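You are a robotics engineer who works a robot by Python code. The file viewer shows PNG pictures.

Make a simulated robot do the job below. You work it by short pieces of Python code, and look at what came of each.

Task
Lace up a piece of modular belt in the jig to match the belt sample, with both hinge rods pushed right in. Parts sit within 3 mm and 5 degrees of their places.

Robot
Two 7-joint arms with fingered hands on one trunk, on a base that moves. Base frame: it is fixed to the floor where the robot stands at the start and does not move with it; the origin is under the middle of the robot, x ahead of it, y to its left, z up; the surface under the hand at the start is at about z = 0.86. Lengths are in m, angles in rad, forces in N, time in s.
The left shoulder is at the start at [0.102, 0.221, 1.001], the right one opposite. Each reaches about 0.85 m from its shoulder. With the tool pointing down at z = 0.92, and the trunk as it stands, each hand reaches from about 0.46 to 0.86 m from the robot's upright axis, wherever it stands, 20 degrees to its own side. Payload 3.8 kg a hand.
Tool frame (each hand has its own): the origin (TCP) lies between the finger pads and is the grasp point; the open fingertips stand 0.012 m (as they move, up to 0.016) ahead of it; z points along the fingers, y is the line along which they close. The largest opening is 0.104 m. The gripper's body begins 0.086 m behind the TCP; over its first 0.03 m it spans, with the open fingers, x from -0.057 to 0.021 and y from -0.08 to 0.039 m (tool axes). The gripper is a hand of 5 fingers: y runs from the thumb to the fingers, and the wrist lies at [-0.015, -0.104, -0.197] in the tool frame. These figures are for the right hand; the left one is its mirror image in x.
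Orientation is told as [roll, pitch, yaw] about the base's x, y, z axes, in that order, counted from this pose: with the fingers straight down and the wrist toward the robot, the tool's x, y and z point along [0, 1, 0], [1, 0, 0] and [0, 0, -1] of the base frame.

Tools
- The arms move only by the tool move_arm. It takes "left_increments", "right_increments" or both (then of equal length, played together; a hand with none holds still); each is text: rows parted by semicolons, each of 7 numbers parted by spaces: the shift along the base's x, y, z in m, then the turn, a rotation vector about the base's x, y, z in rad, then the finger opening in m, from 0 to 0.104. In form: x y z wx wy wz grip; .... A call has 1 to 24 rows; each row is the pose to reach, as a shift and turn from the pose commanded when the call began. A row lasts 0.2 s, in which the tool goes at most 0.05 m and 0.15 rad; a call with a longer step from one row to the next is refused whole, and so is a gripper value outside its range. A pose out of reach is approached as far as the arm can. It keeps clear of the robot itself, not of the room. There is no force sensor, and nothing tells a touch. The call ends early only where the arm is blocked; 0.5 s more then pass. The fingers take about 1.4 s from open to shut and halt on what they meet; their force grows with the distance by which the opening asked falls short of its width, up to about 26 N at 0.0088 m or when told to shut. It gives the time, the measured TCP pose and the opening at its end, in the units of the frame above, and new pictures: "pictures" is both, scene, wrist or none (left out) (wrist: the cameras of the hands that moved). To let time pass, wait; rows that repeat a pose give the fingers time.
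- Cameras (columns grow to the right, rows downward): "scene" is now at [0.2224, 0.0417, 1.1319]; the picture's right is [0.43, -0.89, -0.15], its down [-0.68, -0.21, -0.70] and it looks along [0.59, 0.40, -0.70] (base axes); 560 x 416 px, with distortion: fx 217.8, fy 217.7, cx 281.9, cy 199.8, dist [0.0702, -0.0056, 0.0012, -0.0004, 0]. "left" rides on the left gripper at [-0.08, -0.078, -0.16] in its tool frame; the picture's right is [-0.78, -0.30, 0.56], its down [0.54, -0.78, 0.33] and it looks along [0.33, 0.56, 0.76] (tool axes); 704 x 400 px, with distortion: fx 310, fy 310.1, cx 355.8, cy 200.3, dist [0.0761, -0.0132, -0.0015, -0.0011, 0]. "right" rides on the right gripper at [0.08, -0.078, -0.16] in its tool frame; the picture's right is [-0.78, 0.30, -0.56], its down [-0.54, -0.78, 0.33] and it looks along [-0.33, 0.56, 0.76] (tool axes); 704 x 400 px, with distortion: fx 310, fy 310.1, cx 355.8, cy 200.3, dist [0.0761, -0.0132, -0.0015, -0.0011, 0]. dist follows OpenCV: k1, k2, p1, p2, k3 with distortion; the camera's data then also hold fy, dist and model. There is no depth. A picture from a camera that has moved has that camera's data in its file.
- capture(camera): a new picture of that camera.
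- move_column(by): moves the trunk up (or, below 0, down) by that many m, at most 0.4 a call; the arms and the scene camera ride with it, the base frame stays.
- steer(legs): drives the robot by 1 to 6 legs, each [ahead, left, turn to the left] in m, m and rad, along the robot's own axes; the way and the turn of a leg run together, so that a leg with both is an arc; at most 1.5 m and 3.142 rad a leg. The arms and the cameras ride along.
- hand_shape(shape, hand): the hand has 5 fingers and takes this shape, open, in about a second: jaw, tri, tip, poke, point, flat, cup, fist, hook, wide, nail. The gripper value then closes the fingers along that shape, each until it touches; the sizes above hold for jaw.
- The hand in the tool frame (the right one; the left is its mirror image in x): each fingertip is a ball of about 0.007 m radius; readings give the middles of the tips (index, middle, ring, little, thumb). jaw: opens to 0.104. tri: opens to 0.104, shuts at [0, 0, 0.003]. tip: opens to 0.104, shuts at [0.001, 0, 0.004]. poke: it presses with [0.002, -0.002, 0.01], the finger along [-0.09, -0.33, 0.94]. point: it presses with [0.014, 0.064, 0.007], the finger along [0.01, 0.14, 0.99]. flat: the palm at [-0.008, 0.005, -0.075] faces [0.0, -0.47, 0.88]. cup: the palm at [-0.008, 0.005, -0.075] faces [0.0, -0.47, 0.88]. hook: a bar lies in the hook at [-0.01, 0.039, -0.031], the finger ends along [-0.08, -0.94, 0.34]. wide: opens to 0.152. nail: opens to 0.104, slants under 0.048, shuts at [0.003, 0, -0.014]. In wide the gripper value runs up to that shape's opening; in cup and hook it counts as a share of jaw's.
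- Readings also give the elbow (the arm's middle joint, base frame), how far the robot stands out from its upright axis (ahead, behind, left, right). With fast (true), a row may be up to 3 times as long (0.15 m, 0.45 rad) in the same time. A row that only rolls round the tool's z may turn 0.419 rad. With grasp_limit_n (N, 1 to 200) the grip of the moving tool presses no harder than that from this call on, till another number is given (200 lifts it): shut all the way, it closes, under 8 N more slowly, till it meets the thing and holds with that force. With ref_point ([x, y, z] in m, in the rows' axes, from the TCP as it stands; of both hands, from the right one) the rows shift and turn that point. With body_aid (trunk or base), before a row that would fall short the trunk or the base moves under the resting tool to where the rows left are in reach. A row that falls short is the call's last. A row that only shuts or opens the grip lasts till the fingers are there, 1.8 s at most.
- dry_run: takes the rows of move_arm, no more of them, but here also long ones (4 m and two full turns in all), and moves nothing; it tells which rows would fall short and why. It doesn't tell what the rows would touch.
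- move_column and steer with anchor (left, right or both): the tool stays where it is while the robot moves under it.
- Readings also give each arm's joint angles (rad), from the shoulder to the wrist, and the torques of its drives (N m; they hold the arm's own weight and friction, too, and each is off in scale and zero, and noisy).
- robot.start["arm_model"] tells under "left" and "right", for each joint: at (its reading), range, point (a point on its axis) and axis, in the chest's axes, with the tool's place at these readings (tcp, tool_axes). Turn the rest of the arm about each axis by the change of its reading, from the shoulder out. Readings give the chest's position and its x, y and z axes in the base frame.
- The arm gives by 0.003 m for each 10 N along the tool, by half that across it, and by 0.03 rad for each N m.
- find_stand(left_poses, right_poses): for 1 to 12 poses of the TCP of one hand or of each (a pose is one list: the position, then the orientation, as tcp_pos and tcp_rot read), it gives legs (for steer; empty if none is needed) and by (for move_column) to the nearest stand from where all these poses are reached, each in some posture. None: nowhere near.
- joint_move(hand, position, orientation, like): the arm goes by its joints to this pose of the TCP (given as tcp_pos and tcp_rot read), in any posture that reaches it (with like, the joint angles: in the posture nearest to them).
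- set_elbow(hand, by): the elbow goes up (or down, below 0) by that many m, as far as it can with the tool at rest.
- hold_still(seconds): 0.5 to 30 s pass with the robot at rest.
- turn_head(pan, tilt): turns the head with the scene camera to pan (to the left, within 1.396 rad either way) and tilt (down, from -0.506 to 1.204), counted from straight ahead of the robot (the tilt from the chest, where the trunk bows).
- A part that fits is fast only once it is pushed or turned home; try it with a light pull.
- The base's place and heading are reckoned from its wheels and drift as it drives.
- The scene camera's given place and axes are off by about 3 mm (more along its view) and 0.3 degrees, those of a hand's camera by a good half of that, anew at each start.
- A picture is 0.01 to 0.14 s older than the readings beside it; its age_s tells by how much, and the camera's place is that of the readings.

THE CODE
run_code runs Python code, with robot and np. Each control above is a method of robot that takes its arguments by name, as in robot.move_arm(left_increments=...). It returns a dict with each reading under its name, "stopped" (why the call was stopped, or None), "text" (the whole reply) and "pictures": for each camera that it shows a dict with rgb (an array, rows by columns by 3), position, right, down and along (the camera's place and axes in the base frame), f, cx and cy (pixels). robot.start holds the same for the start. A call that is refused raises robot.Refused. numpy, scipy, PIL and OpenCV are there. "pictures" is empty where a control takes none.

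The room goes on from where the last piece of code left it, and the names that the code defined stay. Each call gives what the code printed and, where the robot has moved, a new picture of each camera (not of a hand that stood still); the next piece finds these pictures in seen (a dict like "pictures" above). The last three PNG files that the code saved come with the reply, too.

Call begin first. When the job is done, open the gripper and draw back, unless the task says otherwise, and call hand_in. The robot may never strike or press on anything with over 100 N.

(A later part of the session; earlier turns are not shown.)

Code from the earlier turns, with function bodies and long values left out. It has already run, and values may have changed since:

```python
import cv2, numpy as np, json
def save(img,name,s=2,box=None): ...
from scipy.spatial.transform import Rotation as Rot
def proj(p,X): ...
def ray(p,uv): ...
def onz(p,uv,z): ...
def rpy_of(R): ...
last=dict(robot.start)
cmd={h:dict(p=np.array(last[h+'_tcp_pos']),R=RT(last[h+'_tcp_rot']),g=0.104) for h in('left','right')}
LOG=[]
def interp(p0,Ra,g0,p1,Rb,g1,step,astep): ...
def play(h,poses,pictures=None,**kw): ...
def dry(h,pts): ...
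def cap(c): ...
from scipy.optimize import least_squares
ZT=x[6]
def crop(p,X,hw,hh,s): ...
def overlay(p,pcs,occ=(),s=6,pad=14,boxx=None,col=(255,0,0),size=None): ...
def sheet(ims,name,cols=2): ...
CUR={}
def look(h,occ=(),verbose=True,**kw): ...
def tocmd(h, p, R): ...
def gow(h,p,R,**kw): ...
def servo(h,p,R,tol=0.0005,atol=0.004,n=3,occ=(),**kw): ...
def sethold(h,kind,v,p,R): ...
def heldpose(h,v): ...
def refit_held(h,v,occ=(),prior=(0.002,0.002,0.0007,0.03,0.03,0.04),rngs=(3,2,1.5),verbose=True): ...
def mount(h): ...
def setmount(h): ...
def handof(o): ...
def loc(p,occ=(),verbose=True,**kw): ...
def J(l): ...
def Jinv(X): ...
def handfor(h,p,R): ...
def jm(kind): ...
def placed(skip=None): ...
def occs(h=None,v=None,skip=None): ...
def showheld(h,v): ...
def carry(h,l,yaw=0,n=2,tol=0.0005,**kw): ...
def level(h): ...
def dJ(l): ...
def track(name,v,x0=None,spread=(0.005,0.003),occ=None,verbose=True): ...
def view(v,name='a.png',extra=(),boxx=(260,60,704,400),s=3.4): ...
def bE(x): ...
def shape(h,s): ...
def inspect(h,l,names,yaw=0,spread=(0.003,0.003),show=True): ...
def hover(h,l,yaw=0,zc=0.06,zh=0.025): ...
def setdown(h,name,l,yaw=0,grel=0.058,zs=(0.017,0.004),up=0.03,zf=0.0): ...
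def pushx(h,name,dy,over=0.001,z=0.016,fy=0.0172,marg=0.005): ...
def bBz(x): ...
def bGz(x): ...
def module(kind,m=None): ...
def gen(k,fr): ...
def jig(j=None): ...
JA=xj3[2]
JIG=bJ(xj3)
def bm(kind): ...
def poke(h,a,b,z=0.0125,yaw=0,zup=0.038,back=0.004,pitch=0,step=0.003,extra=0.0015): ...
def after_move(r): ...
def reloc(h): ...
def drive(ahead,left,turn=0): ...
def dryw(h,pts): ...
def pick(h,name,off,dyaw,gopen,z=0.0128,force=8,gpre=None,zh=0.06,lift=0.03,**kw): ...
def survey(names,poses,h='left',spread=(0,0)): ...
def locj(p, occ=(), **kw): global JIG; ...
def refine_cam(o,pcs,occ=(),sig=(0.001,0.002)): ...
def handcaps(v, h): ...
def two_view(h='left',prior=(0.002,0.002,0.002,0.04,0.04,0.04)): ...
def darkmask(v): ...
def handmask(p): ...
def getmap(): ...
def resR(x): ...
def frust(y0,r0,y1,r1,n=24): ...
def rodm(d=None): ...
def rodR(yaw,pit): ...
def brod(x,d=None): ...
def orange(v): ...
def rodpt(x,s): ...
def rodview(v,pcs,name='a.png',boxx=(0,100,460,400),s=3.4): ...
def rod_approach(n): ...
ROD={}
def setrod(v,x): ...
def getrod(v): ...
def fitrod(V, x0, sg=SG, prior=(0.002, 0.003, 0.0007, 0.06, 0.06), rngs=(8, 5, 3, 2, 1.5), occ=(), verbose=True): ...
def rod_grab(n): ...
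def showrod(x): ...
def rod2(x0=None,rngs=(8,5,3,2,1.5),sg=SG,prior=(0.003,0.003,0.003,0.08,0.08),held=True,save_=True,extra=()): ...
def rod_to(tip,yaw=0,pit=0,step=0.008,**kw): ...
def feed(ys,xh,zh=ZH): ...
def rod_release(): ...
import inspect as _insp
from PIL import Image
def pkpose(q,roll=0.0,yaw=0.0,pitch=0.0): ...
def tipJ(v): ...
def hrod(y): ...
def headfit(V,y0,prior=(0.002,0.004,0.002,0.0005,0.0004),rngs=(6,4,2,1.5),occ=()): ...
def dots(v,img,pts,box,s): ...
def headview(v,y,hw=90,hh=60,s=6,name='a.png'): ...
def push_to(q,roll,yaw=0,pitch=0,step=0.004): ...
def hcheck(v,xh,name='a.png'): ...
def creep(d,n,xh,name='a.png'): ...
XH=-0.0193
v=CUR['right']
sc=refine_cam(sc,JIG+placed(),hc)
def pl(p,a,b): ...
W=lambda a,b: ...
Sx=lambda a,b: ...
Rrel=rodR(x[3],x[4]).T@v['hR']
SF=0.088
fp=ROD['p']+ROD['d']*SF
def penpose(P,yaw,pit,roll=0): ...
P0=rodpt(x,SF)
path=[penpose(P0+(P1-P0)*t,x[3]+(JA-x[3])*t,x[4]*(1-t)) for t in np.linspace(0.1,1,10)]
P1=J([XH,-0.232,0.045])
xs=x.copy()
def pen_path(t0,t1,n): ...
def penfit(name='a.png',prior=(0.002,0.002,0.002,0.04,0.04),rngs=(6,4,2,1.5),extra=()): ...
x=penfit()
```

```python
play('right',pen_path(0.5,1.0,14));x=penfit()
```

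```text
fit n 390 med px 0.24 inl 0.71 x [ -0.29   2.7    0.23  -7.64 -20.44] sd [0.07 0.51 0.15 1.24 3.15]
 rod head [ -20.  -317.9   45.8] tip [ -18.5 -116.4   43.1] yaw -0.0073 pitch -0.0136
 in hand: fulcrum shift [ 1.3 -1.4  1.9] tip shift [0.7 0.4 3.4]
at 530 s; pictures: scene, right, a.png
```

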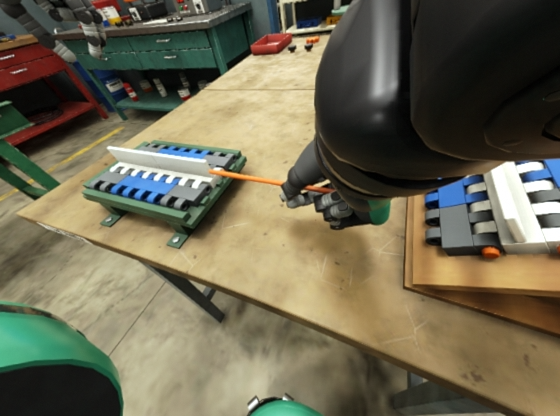

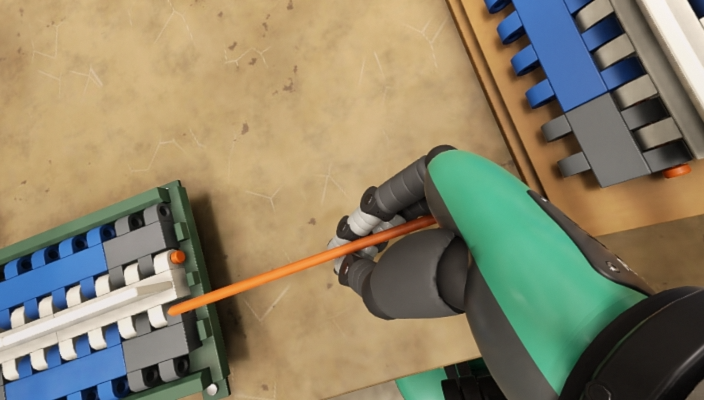

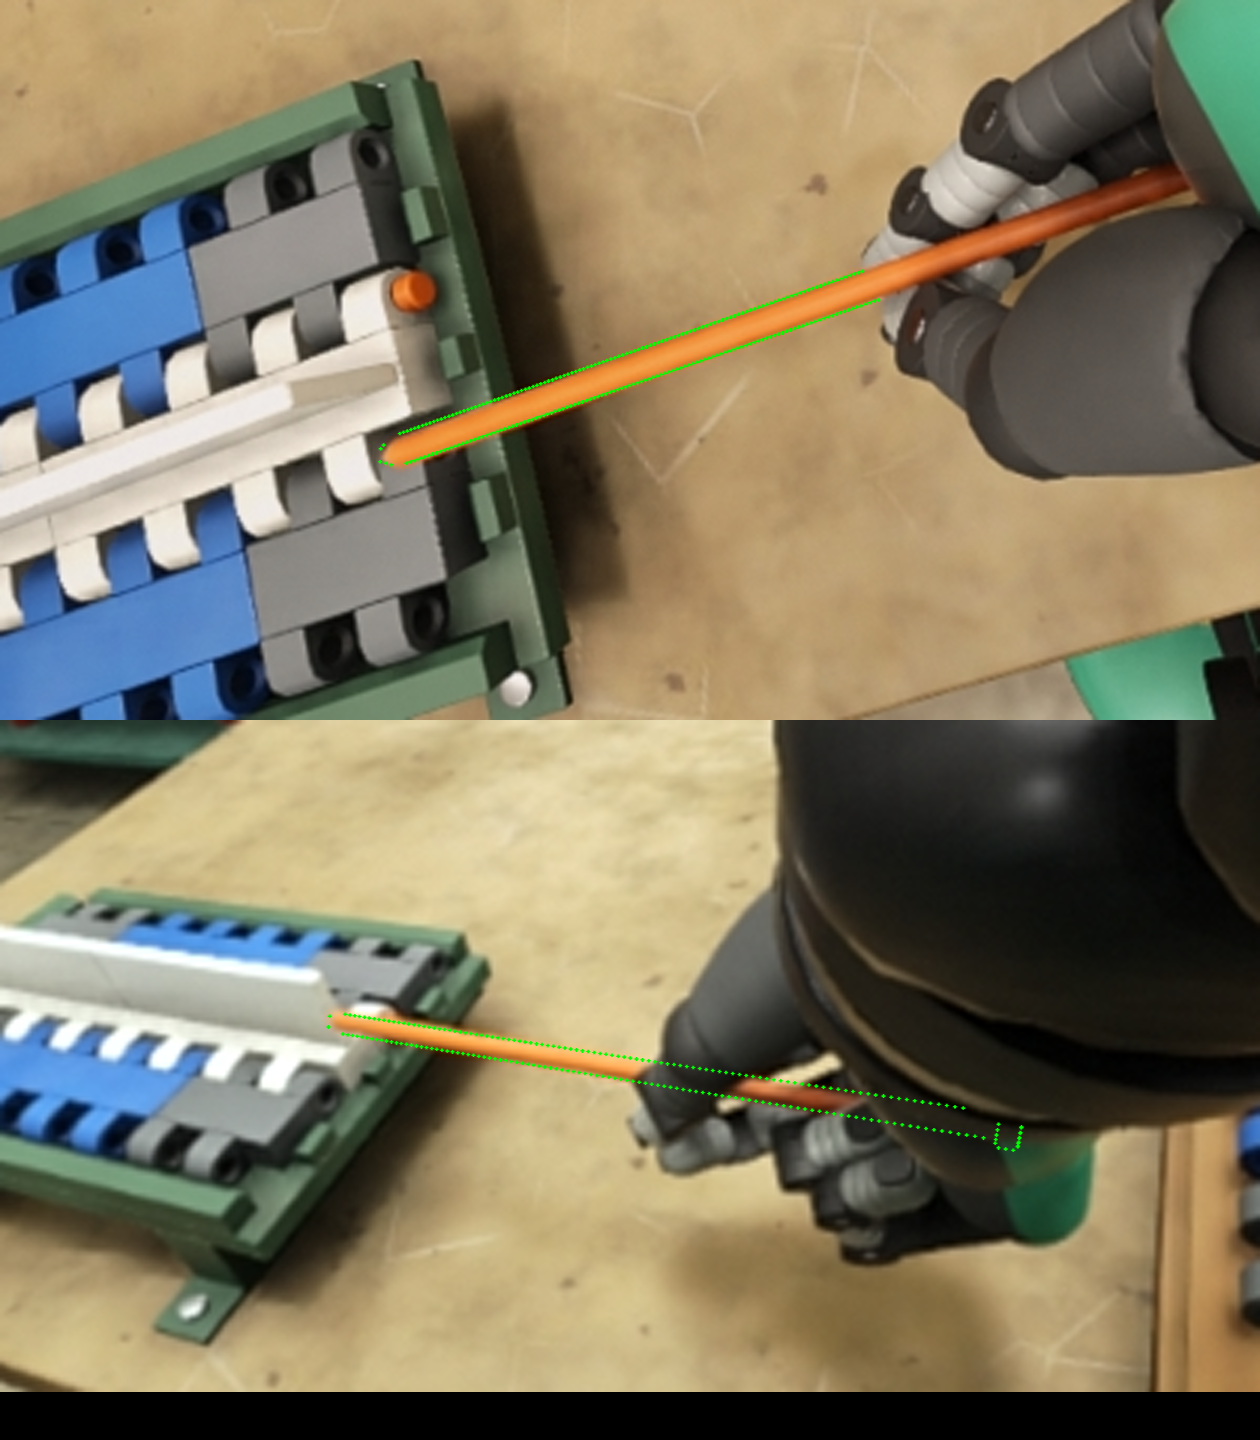

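```python
XH=-0.0195
rod_to([XH,-0.115,0.022],step=0.005);x=penfit(prior=(0.001,0.001,0.001,0.015,0.015))
rod_to([XH,-0.113,0.0085],step=0.004);x=penfit(prior=(0.001,0.001,0.001,0.015,0.015))
```

```text
fit n 384 med px 0.19 inl 0.72 x [ 0.14 -0.58 -0.41  5.23 16.39] sd [0.07 0.54 0.15 1.54 3.89]
 rod head [ -19.1 -317.    20.4] tip [ -18.8 -115.5   23.1] yaw -0.0017 pitch 0.0134
 in hand: fulcrum shift [-0.4  0.6 -0.2] tip shift [ 0.2 -0.8 -1.4]
fit n 371 med px 0.22 inl 0.75 x [ 0.74 -6.59 -2.69  9.14 86.43] sd [0.08 0.48 0.32 1.61 5.34]
 rod head [ -18.1 -320.5   -2.5] tip [ -21.4 -119.9   15.8] yaw 0.0168 pitch 0.0910
 in hand: fulcrum shift [-4.4  4.6 -3.2] tip shift [-0.1 -0.9 -9.9]
at 532 s; pictures: scene, right, a.png
```

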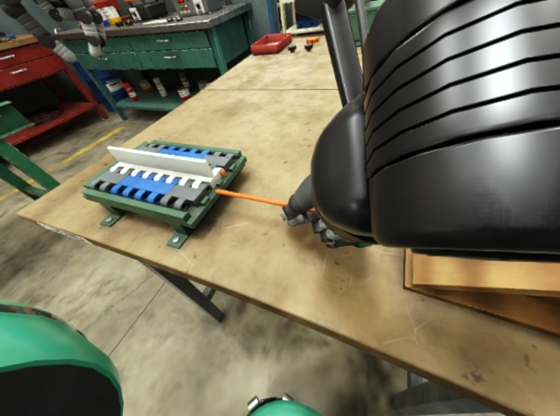

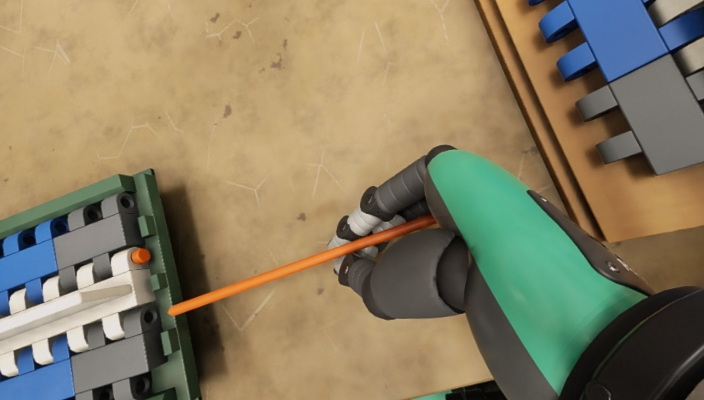

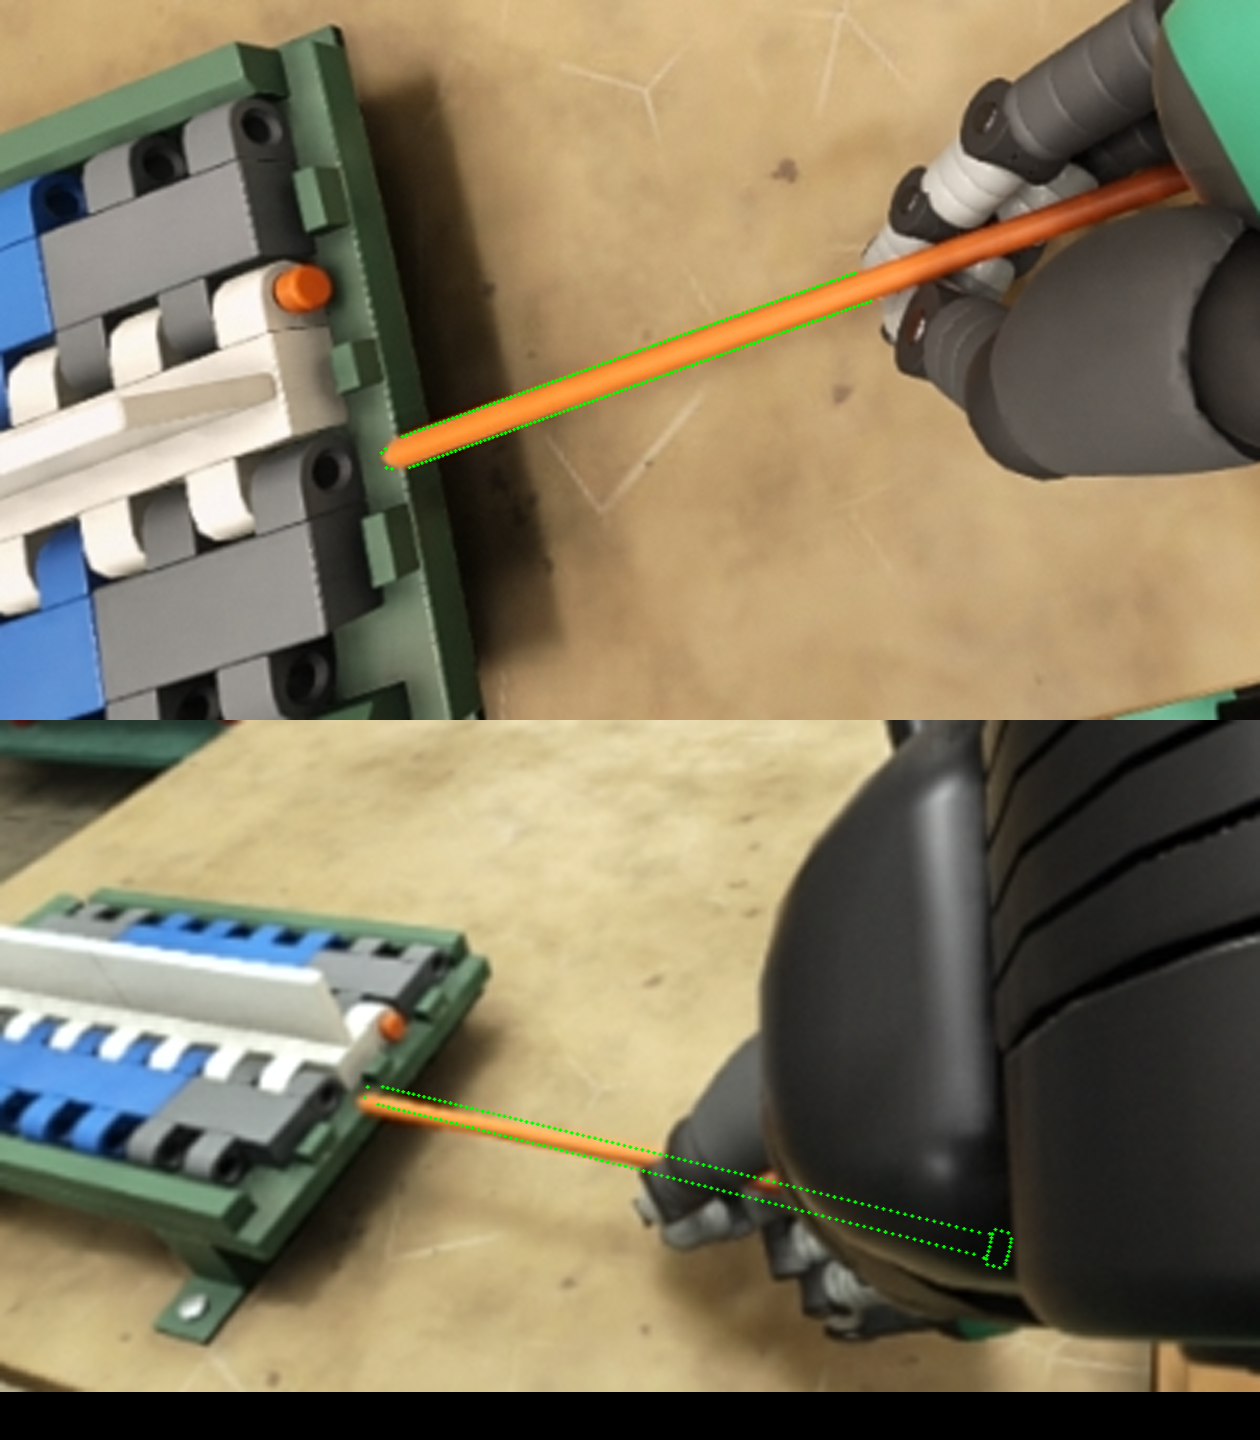

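```python
from scipy.ndimage import map_coordinates
def cline(p,x,s0,s1,n=40,hw=None):
    # centre of the orange band across the rod, at points along it
    f=p['rgb'].astype(np.float32)+4
    o=((f[...,0]-f[...,1])*1.0+(f[...,0]-f[...,2])*0.5)/(f[...,0]+30)
    P=np.array([rodpt(x,s) for s in np.linspace(s0,s1,n)]);U=proj(p,P);t=U[-1]-U[0];t/=np.linalg.norm(t);nn=np.array([-t[1],t[0]])
    hw=hw or (9 if p['cam']=='scene' else 12);k=np.arange(-hw,hw+.01,0.2);out=[]
    for u in U:
        q=u+k[:,None]*nn;a=map_coordinates(o,[q[:,1],q[:,0]],order=1);i=a.argmax()
        if a[i]<0.55: continue
        e=[]
        for sg in (-1,1):
            bg=np.median(a[np.clip(i+sg*np.arange(int(hw*0.55/0.2),int(hw*0.8/0.2)),0,len(a)-1)]);th=(a[i]+bg)/2;j=i
            while 0<j<len(a)-1 and a[j]>th: j+=sg
            e.append(k[j])
        out.append(np.r_[u+nn*np.mean(e),e[1]-e[0]])
    return np.array(out)
def linefit(V,x0,rng):
    C=[cline(p,x0,*r) for p,r in zip(V,rng)];RY=[ray(p,c[:,:2]) for p,c in zip(V,C)]
    def px(y):
        Rm=rodR(x0[3],x0[4]);g=rodpt(x0,0.15)+Rm@[y[0],0,y[1]];R2=rodR(x0[3]+y[2],x0[4]+y[3]);return np.r_[g-R2@[0,0.15,0],x0[3]+y[2],x0[4]+y[3]]
    def res(y):
        x=px(y);d=rodR(x[3],x[4])[:,1];o=[]
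        for p,r in zip(V,RY):
            n=np.cross(d,x[:3]-p['position']);n/=np.linalg.norm(n);o.append(r@n*p['f'])
        return np.concatenate(o)
    s=least_squares(res,np.zeros(4),loss='cauchy',f_scale=0.4,x_scale=1e-3);print(' n',[len(c) for c in C],'med px %.2f'%np.median(abs(s.fun)));return px(s.x)
ROD['p']=np.array([-0.0304,0.0392,-0.0703]);ROD['d']=np.array([0.4774,-0.4573,0.7504]);ROD['d']/=np.linalg.norm(ROD['d'])
v=CUR['right'];sc=penfit.sc;x0=getrod(v);showrod(x0)
x=linefit([v,sc],x0,[(0.05,0.192),(0.108,0.192)]);showrod(x)
print(last['right_elbow'])
sheet([overlay(v,brod(x),occ=JIG+placed(),boxx=(110,270,260,350),s=8,col=(0,255,0)),overlay(sc,brod(x),occ=placed()+JIG,boxx=(190,165,310,225),s=10,col=(0,255,0))],'a.png',1)
```

```text
rod head [ -18.8 -315.9    8. ] tip [ -21.  -114.4    8.4] yaw 0.0109 pitch 0.0018
 n [40, 40] med px 0.20
 rod head [ -21.3 -315.9   11.2] tip [ -23.3 -114.4   10.7] yaw 0.0097 pitch -0.0029
[0.3619, -0.2777, 1.0755]
at 532 s; pictures: a.png
```

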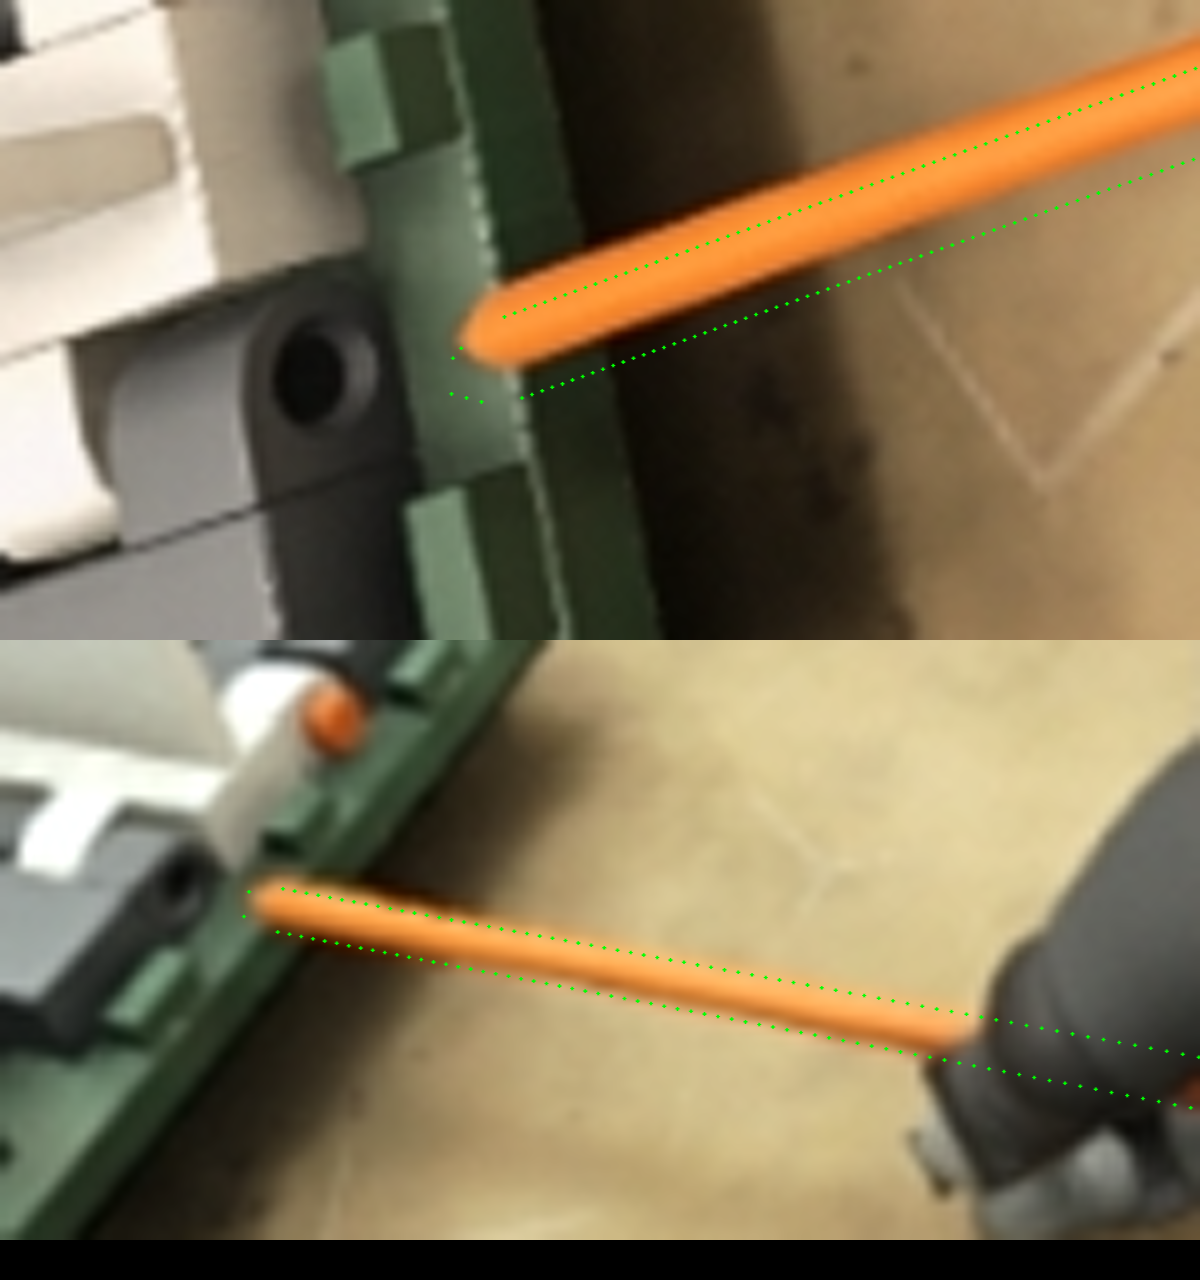

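```python
def cline(p,x,s0,s1,n=40,hw=None):
    f=p['rgb'].astype(np.float32);o=f[...,0]-f[...,1]
    P=np.array([rodpt(x,s) for s in np.linspace(s0,s1,n)]);U=proj(p,P);t=U[-1]-U[0];t/=np.linalg.norm(t);nn=np.array([-t[1],t[0]])
    hw=hw or (8 if p['cam']=='scene' else 13);k=np.arange(-hw,hw+.01,0.1);out=[]
    for u in U:
        q=u+k[:,None]*nn;a=map_coordinates(o,[q[:,1],q[:,0]],order=1)
        if a.max()<60: continue
        m=np.where(a>a.max()*0.6)[0];top=np.median(a[m]);b0=np.median(a[:15]);b1=np.median(a[-15:])
        i0=np.where(a>(top+b0)/2)[0][0];i1=np.where(a>(top+b1)/2)[0][-1]
        out.append(np.r_[u+nn*(k[i0]+k[i1])/2,k[i1]-k[i0]])
    return np.array(out)
x=linefit([v,sc],x0,[(0.10,0.192),(0.108,0.192)]);showrod(x)
def rodshow(v,sc,x,name='a.png'):
    u,w=proj(v,J([XH,-0.105,0.007]))[0].astype(int);u=max(u,60);w=min(w,355)
    a=overlay(v,brod(x),occ=JIG+placed(),boxx=(u-60,w-45,u+90,w+35),s=8,col=(0,255,0));a=dots(v,a,[J([XH,-0.101,0.007])],(u-60,w-45),8)
    b=overlay(sc,brod(x),occ=placed()+JIG,boxx=(180,165,300,225),s=10,col=(0,255,0));b=dots(sc,b,[J([XH,-0.101,0.007])],(180,165),10)
    sheet([a,b],name,1)
rodshow(v,sc,x)
print(np.round((np.array(last['right_tcp_pos'])-cmd['right']['p'])*1000,1))
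```

```text
n [40, 40] med px 0.03
 rod head [ -18.9 -315.9    6.6] tip [ -20.9 -114.4    9.4] yaw 0.0103 pitch 0.0141
[ -3.6 -55.8 -11.5]
at 532 s; pictures: a.png
```

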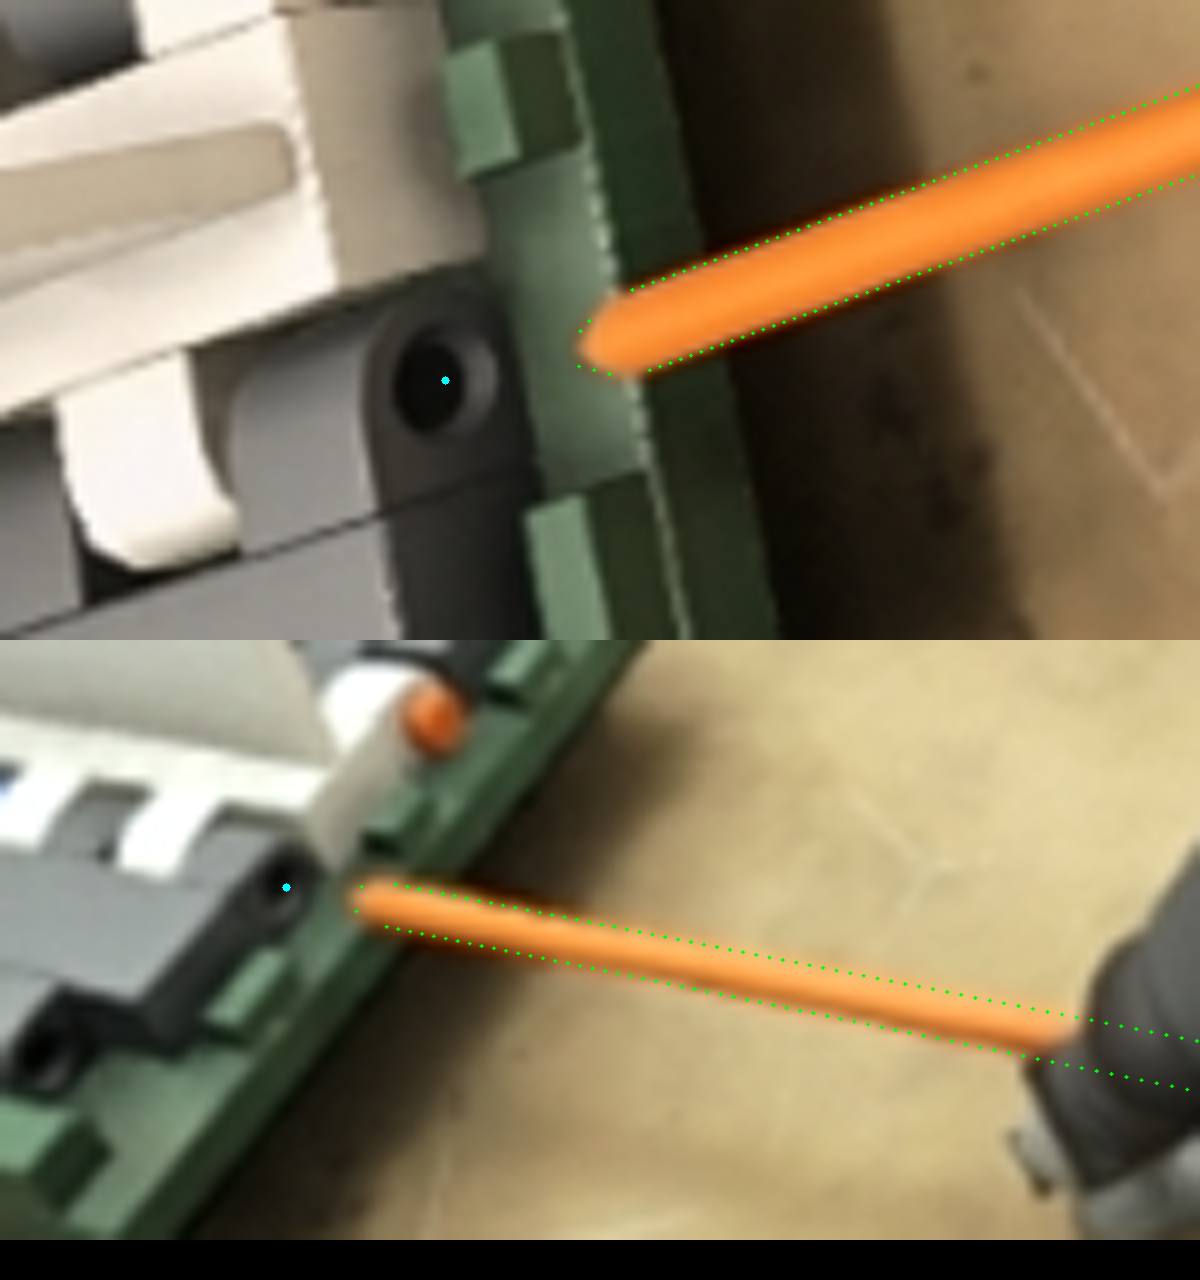

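```python
setrod(v,x)
def pen2(held=True,name='a.png',smax=0.192):
    v=look('right',placed(),verbose=False);x0=getrod(v)
    sc=loc(cap('scene'),placed(),sig=(0.004,0.006),verbose=False);sc=refine_cam(sc,JIG+placed(),brod(x0))
    y0=Jinv(x0[:3])[1];smax=min(smax,-0.106-y0)
    x=linefit([v,sc],x0,[(0.10,smax),(0.108,smax)]);print(' predicted',end='');showrod(x0);showrod(x)
    if held:setrod(v,x)
    rodshow(v,sc,x,name);pen2.sc=sc;return x
rod_to([-0.0195,-0.106,0.0073],step=0.003);x=pen2()
```

```text
n [40, 40] med px 0.05
 predicted rod head [ -20.1 -308.1    7.9] tip [ -18.9 -106.6    7.7] yaw -0.0063 pitch -0.0012
 rod head [ -20.1 -308.1    7.7] tip [ -18.9 -106.6    7.9] yaw -0.0061 pitch 0.0009
at 533 s; pictures: scene, right, a.png
```

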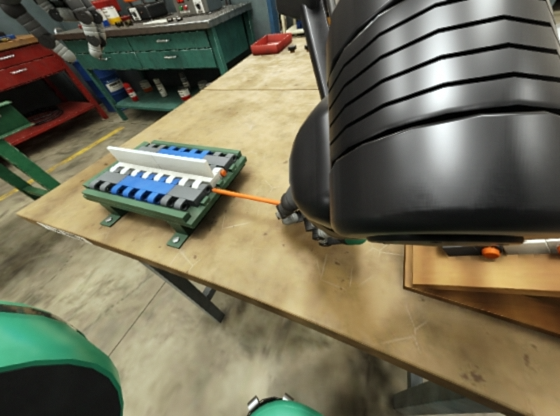

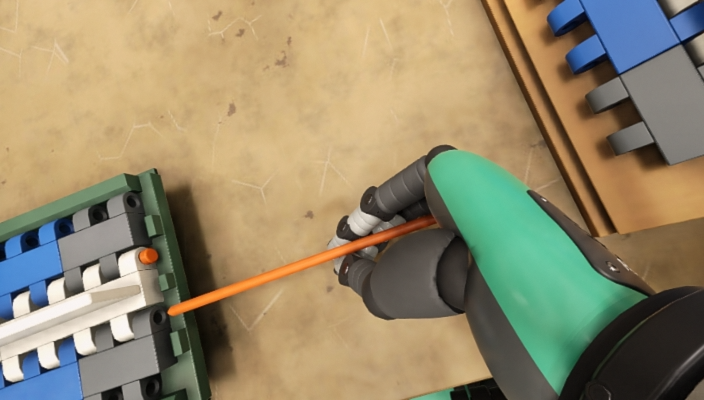

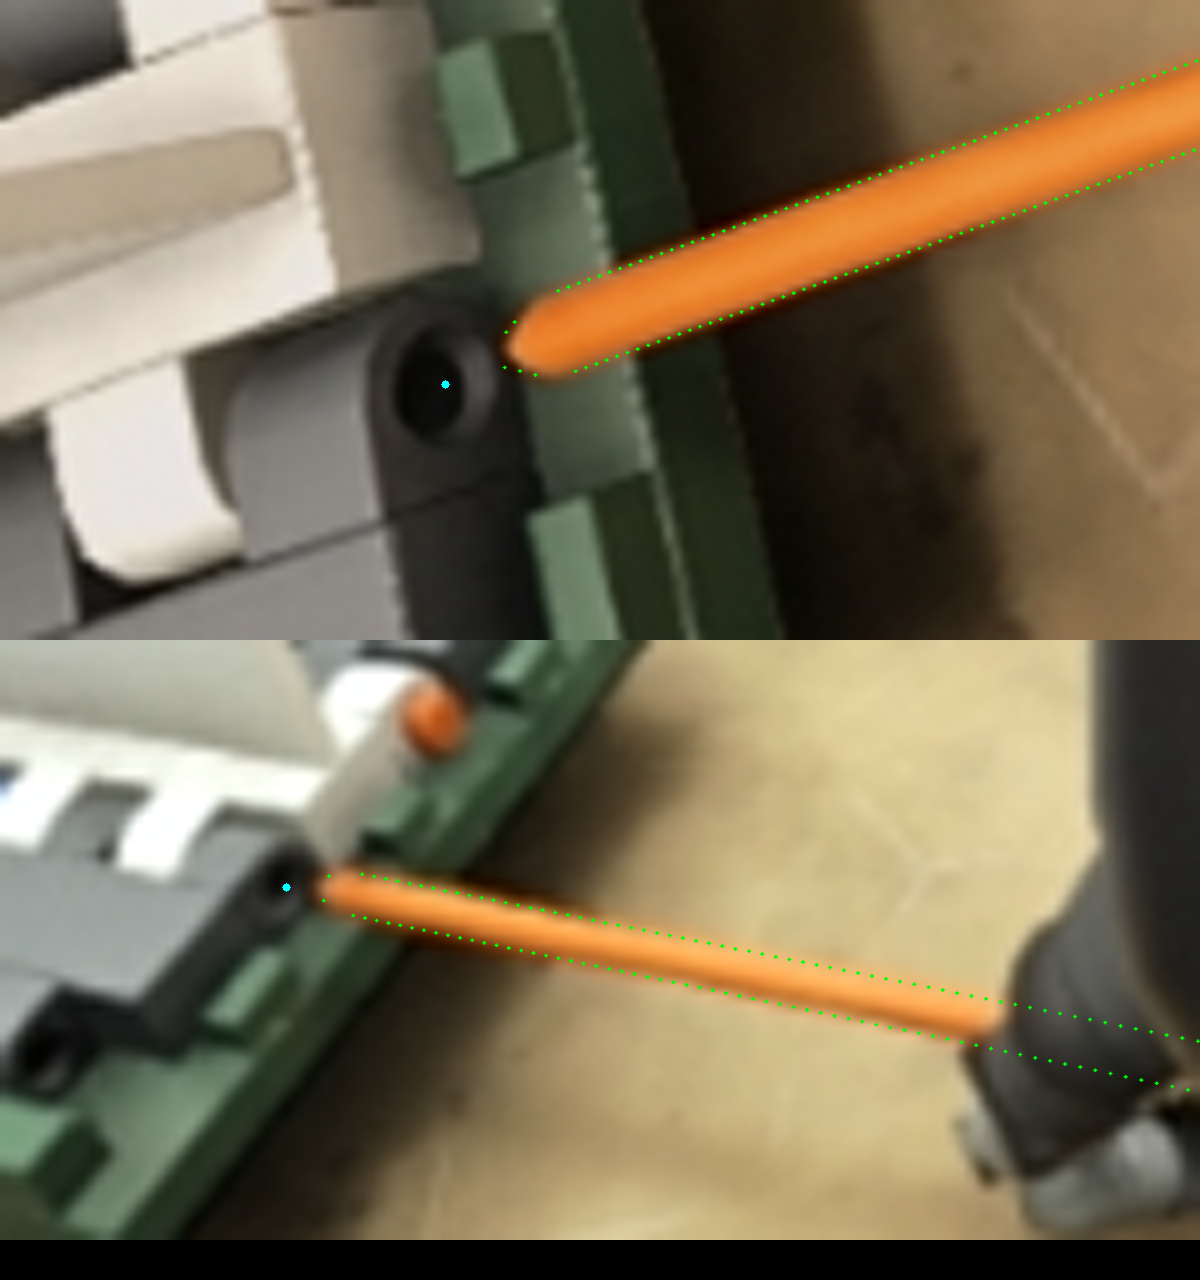

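```python
rod_to([-0.0195,-0.102,0.0072],step=0.003);look('right',placed(),verbose=False);showrod(getrod(CUR['right']))
rod_to([-0.0194,-0.088,0.0072],step=0.003);x=pen2(held=False)
```

```text
rod head [ -19.5 -302.9    7. ] tip [ -19.8 -101.4    7.2] yaw 0.0017 pitch 0.0005
 n [40, 40] med px 0.03
 predicted rod head [ -19.4 -289.7    7. ] tip [-19.7 -88.2   6.9] yaw 0.0018 pitch -0.0002
 rod head [ -19.3 -289.7    7.2] tip [-19.7 -88.2   7.1] yaw 0.0022 pitch -0.0002
at 535 s; pictures: scene, right, a.png
```

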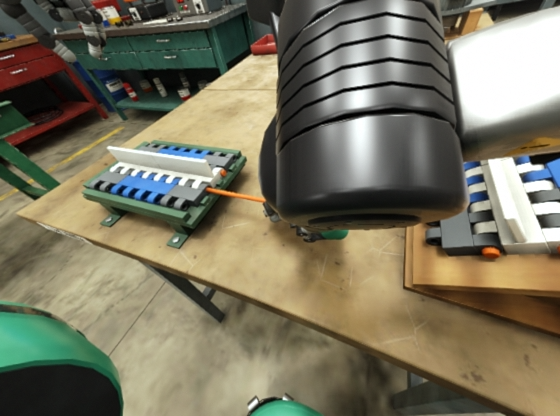

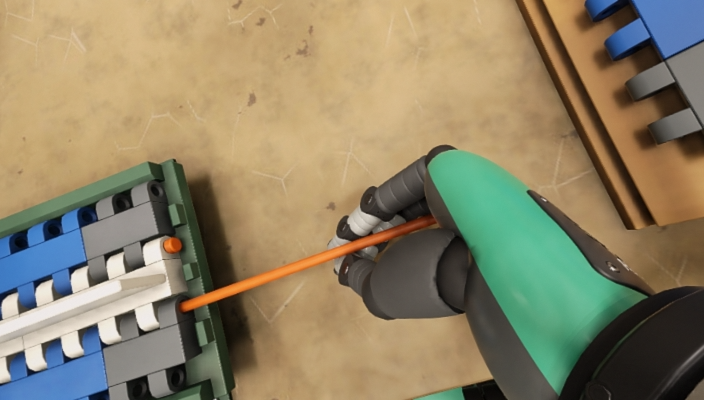

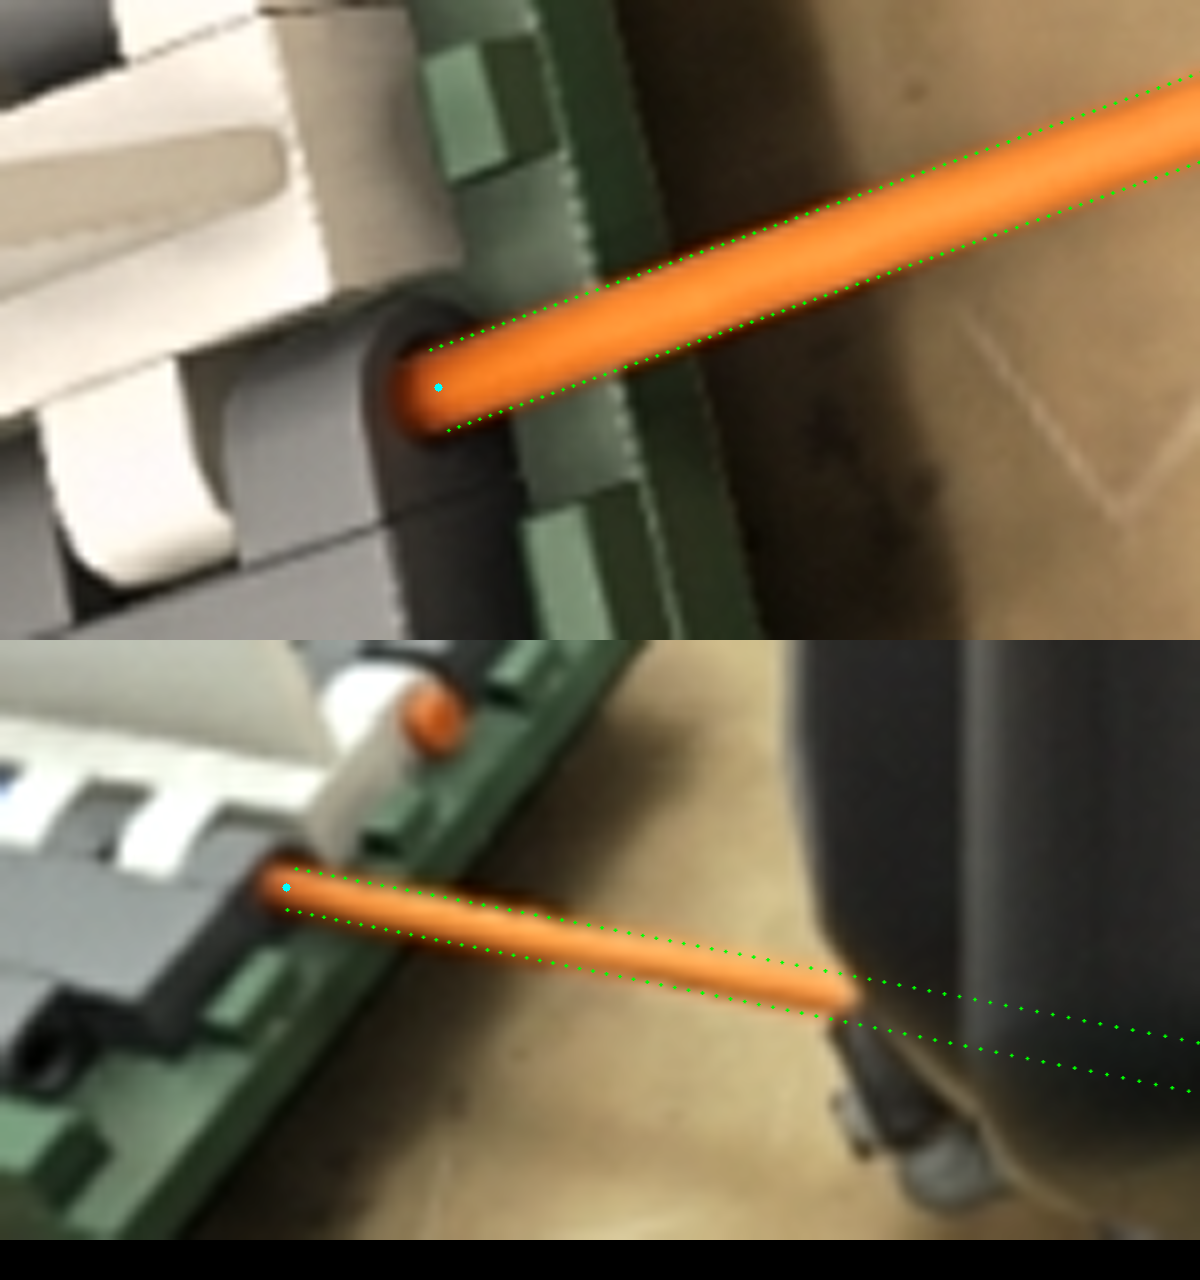

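```python
Rh=CUR['right']['hR'].copy();gp=ROD['p']+ROD['d']*SF
print(dryw('right',[(J([-0.0194,y_,0.0072])-Rh@gp,Rh) for y_ in (-0.18,-0.16,-0.14,-0.13)]))
ims=[]
for y_ in (-0.184,-0.166):
    r=gow('right',J([-0.0194,y_,0.0072])-Rh@gp,Rh,step=0.003);v=look('right',placed(),verbose=False);x0=getrod(v);showrod(x0)
    ims.append(overlay(v,brod(x0)+placed(),occ=JIG,boxx=(60,190,460,380),s=3.2,col=(0,255,0)))
    if r.get('stopped'): break
sheet(ims,'a.png',1)
```

```text
every row is in reach
 rod head [ -19.5 -271.8    6.8] tip [-19.7 -70.3   6.6] yaw 0.0009 pitch -0.0006
 rod head [ -19.1 -254.5    7.6] tip [-19.3 -53.    7.6] yaw 0.0013 pitch -0.0001
at 538 s; pictures: scene, right, a.png
```

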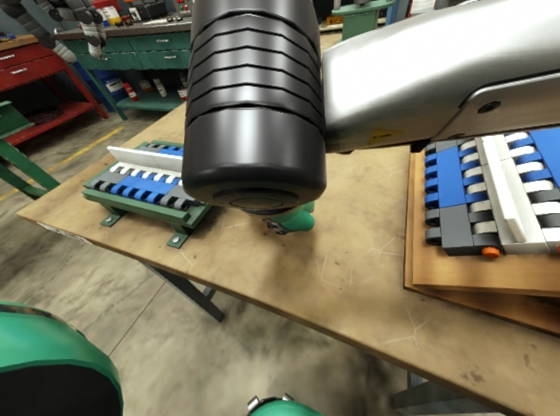

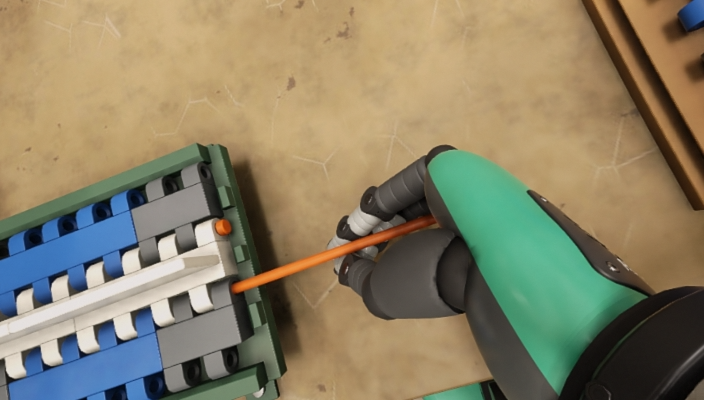

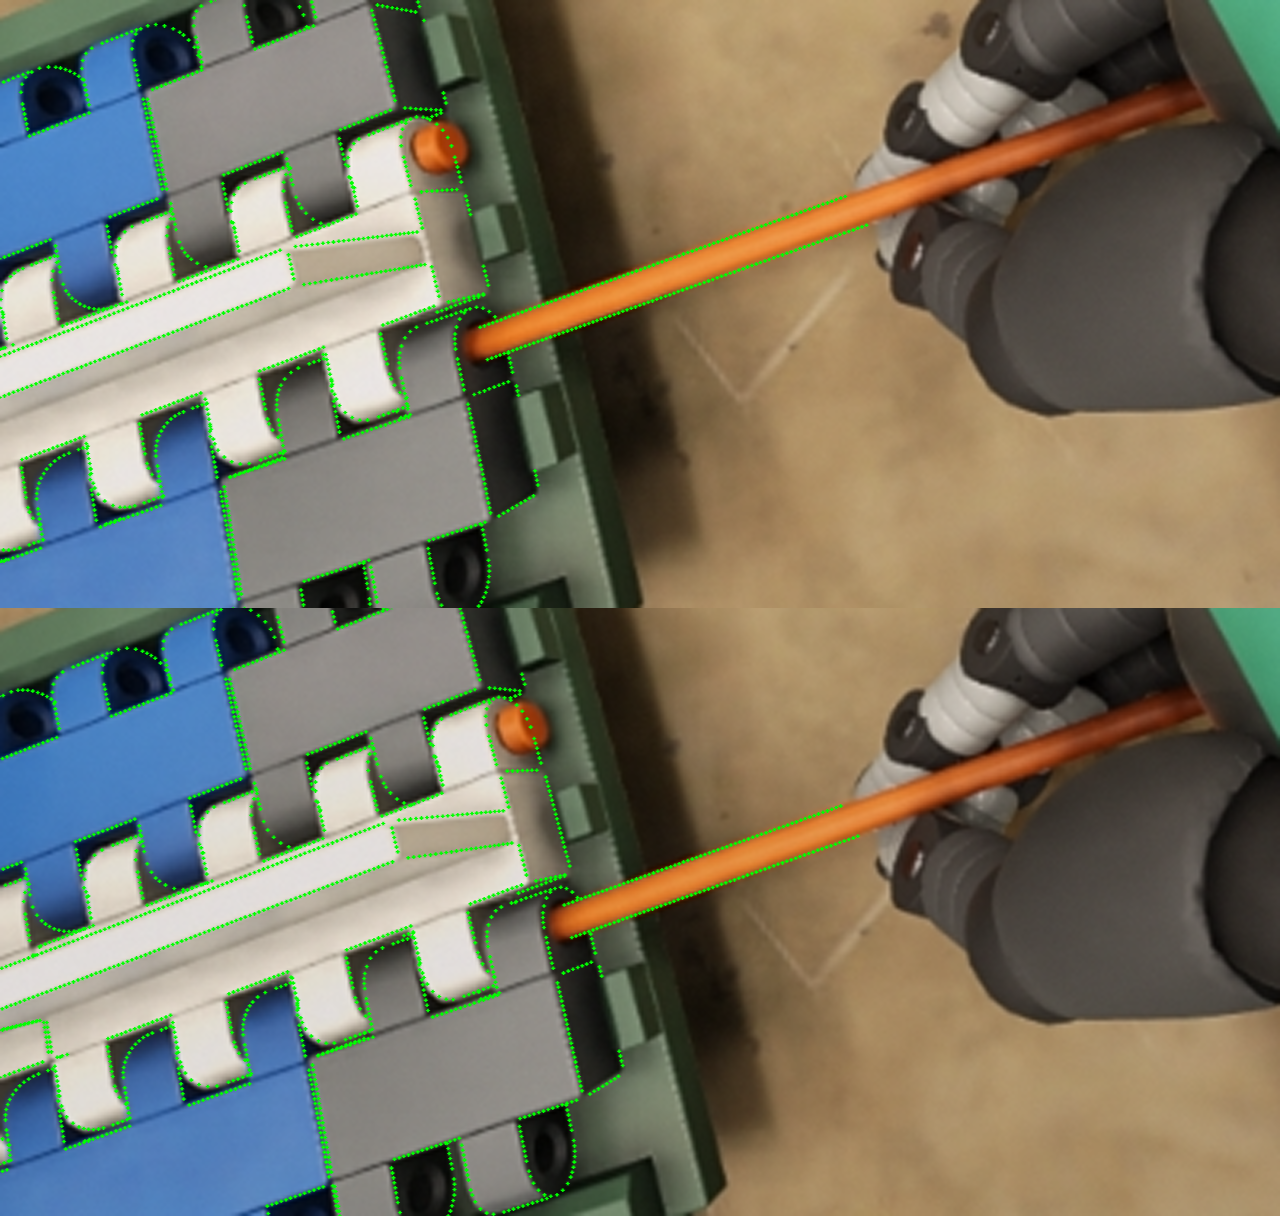

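```python
for y_ in (-0.150,-0.135):
    r=gow('right',J([-0.0194,y_,0.0072])-Rh@gp,Rh,step=0.003);v=look('right',placed(),verbose=False);x0=getrod(v);showrod(x0)
    if r.get('stopped'): break
look('left',placed(),verbose=False)
print(dryw('left',[(J([0.06,0.09,0.12]),[0,0,JA]),(J([0.05,0.045,0.085]),[0,0,JA])]))
gow('left',J([0.06,0.09,0.12]),[0,0,JA]);look('left',placed(),verbose=False)
gow('left',J([0.05,0.045,0.085]),[0,0,JA]);vl=look('left',placed(),verbose=False)
print(Jinv(vl['position']))
Image.fromarray(crop(vl,J([-0.019,-0.03,0.01]),130,90,5)).save('a.png')
```

```text
rod head [ -19.  -237.2    7.7] tip [-19.3 -35.7   7.5] yaw 0.0016 pitch -0.0008
 rod head [ -19.2 -223.     6.9] tip [-19.3 -21.5   6.8] yaw 0.0007 pitch -0.0005
every row is in reach
[-0.0258 -0.0343  0.244 ]
at 544 s; pictures: scene, right, left, a.png
```

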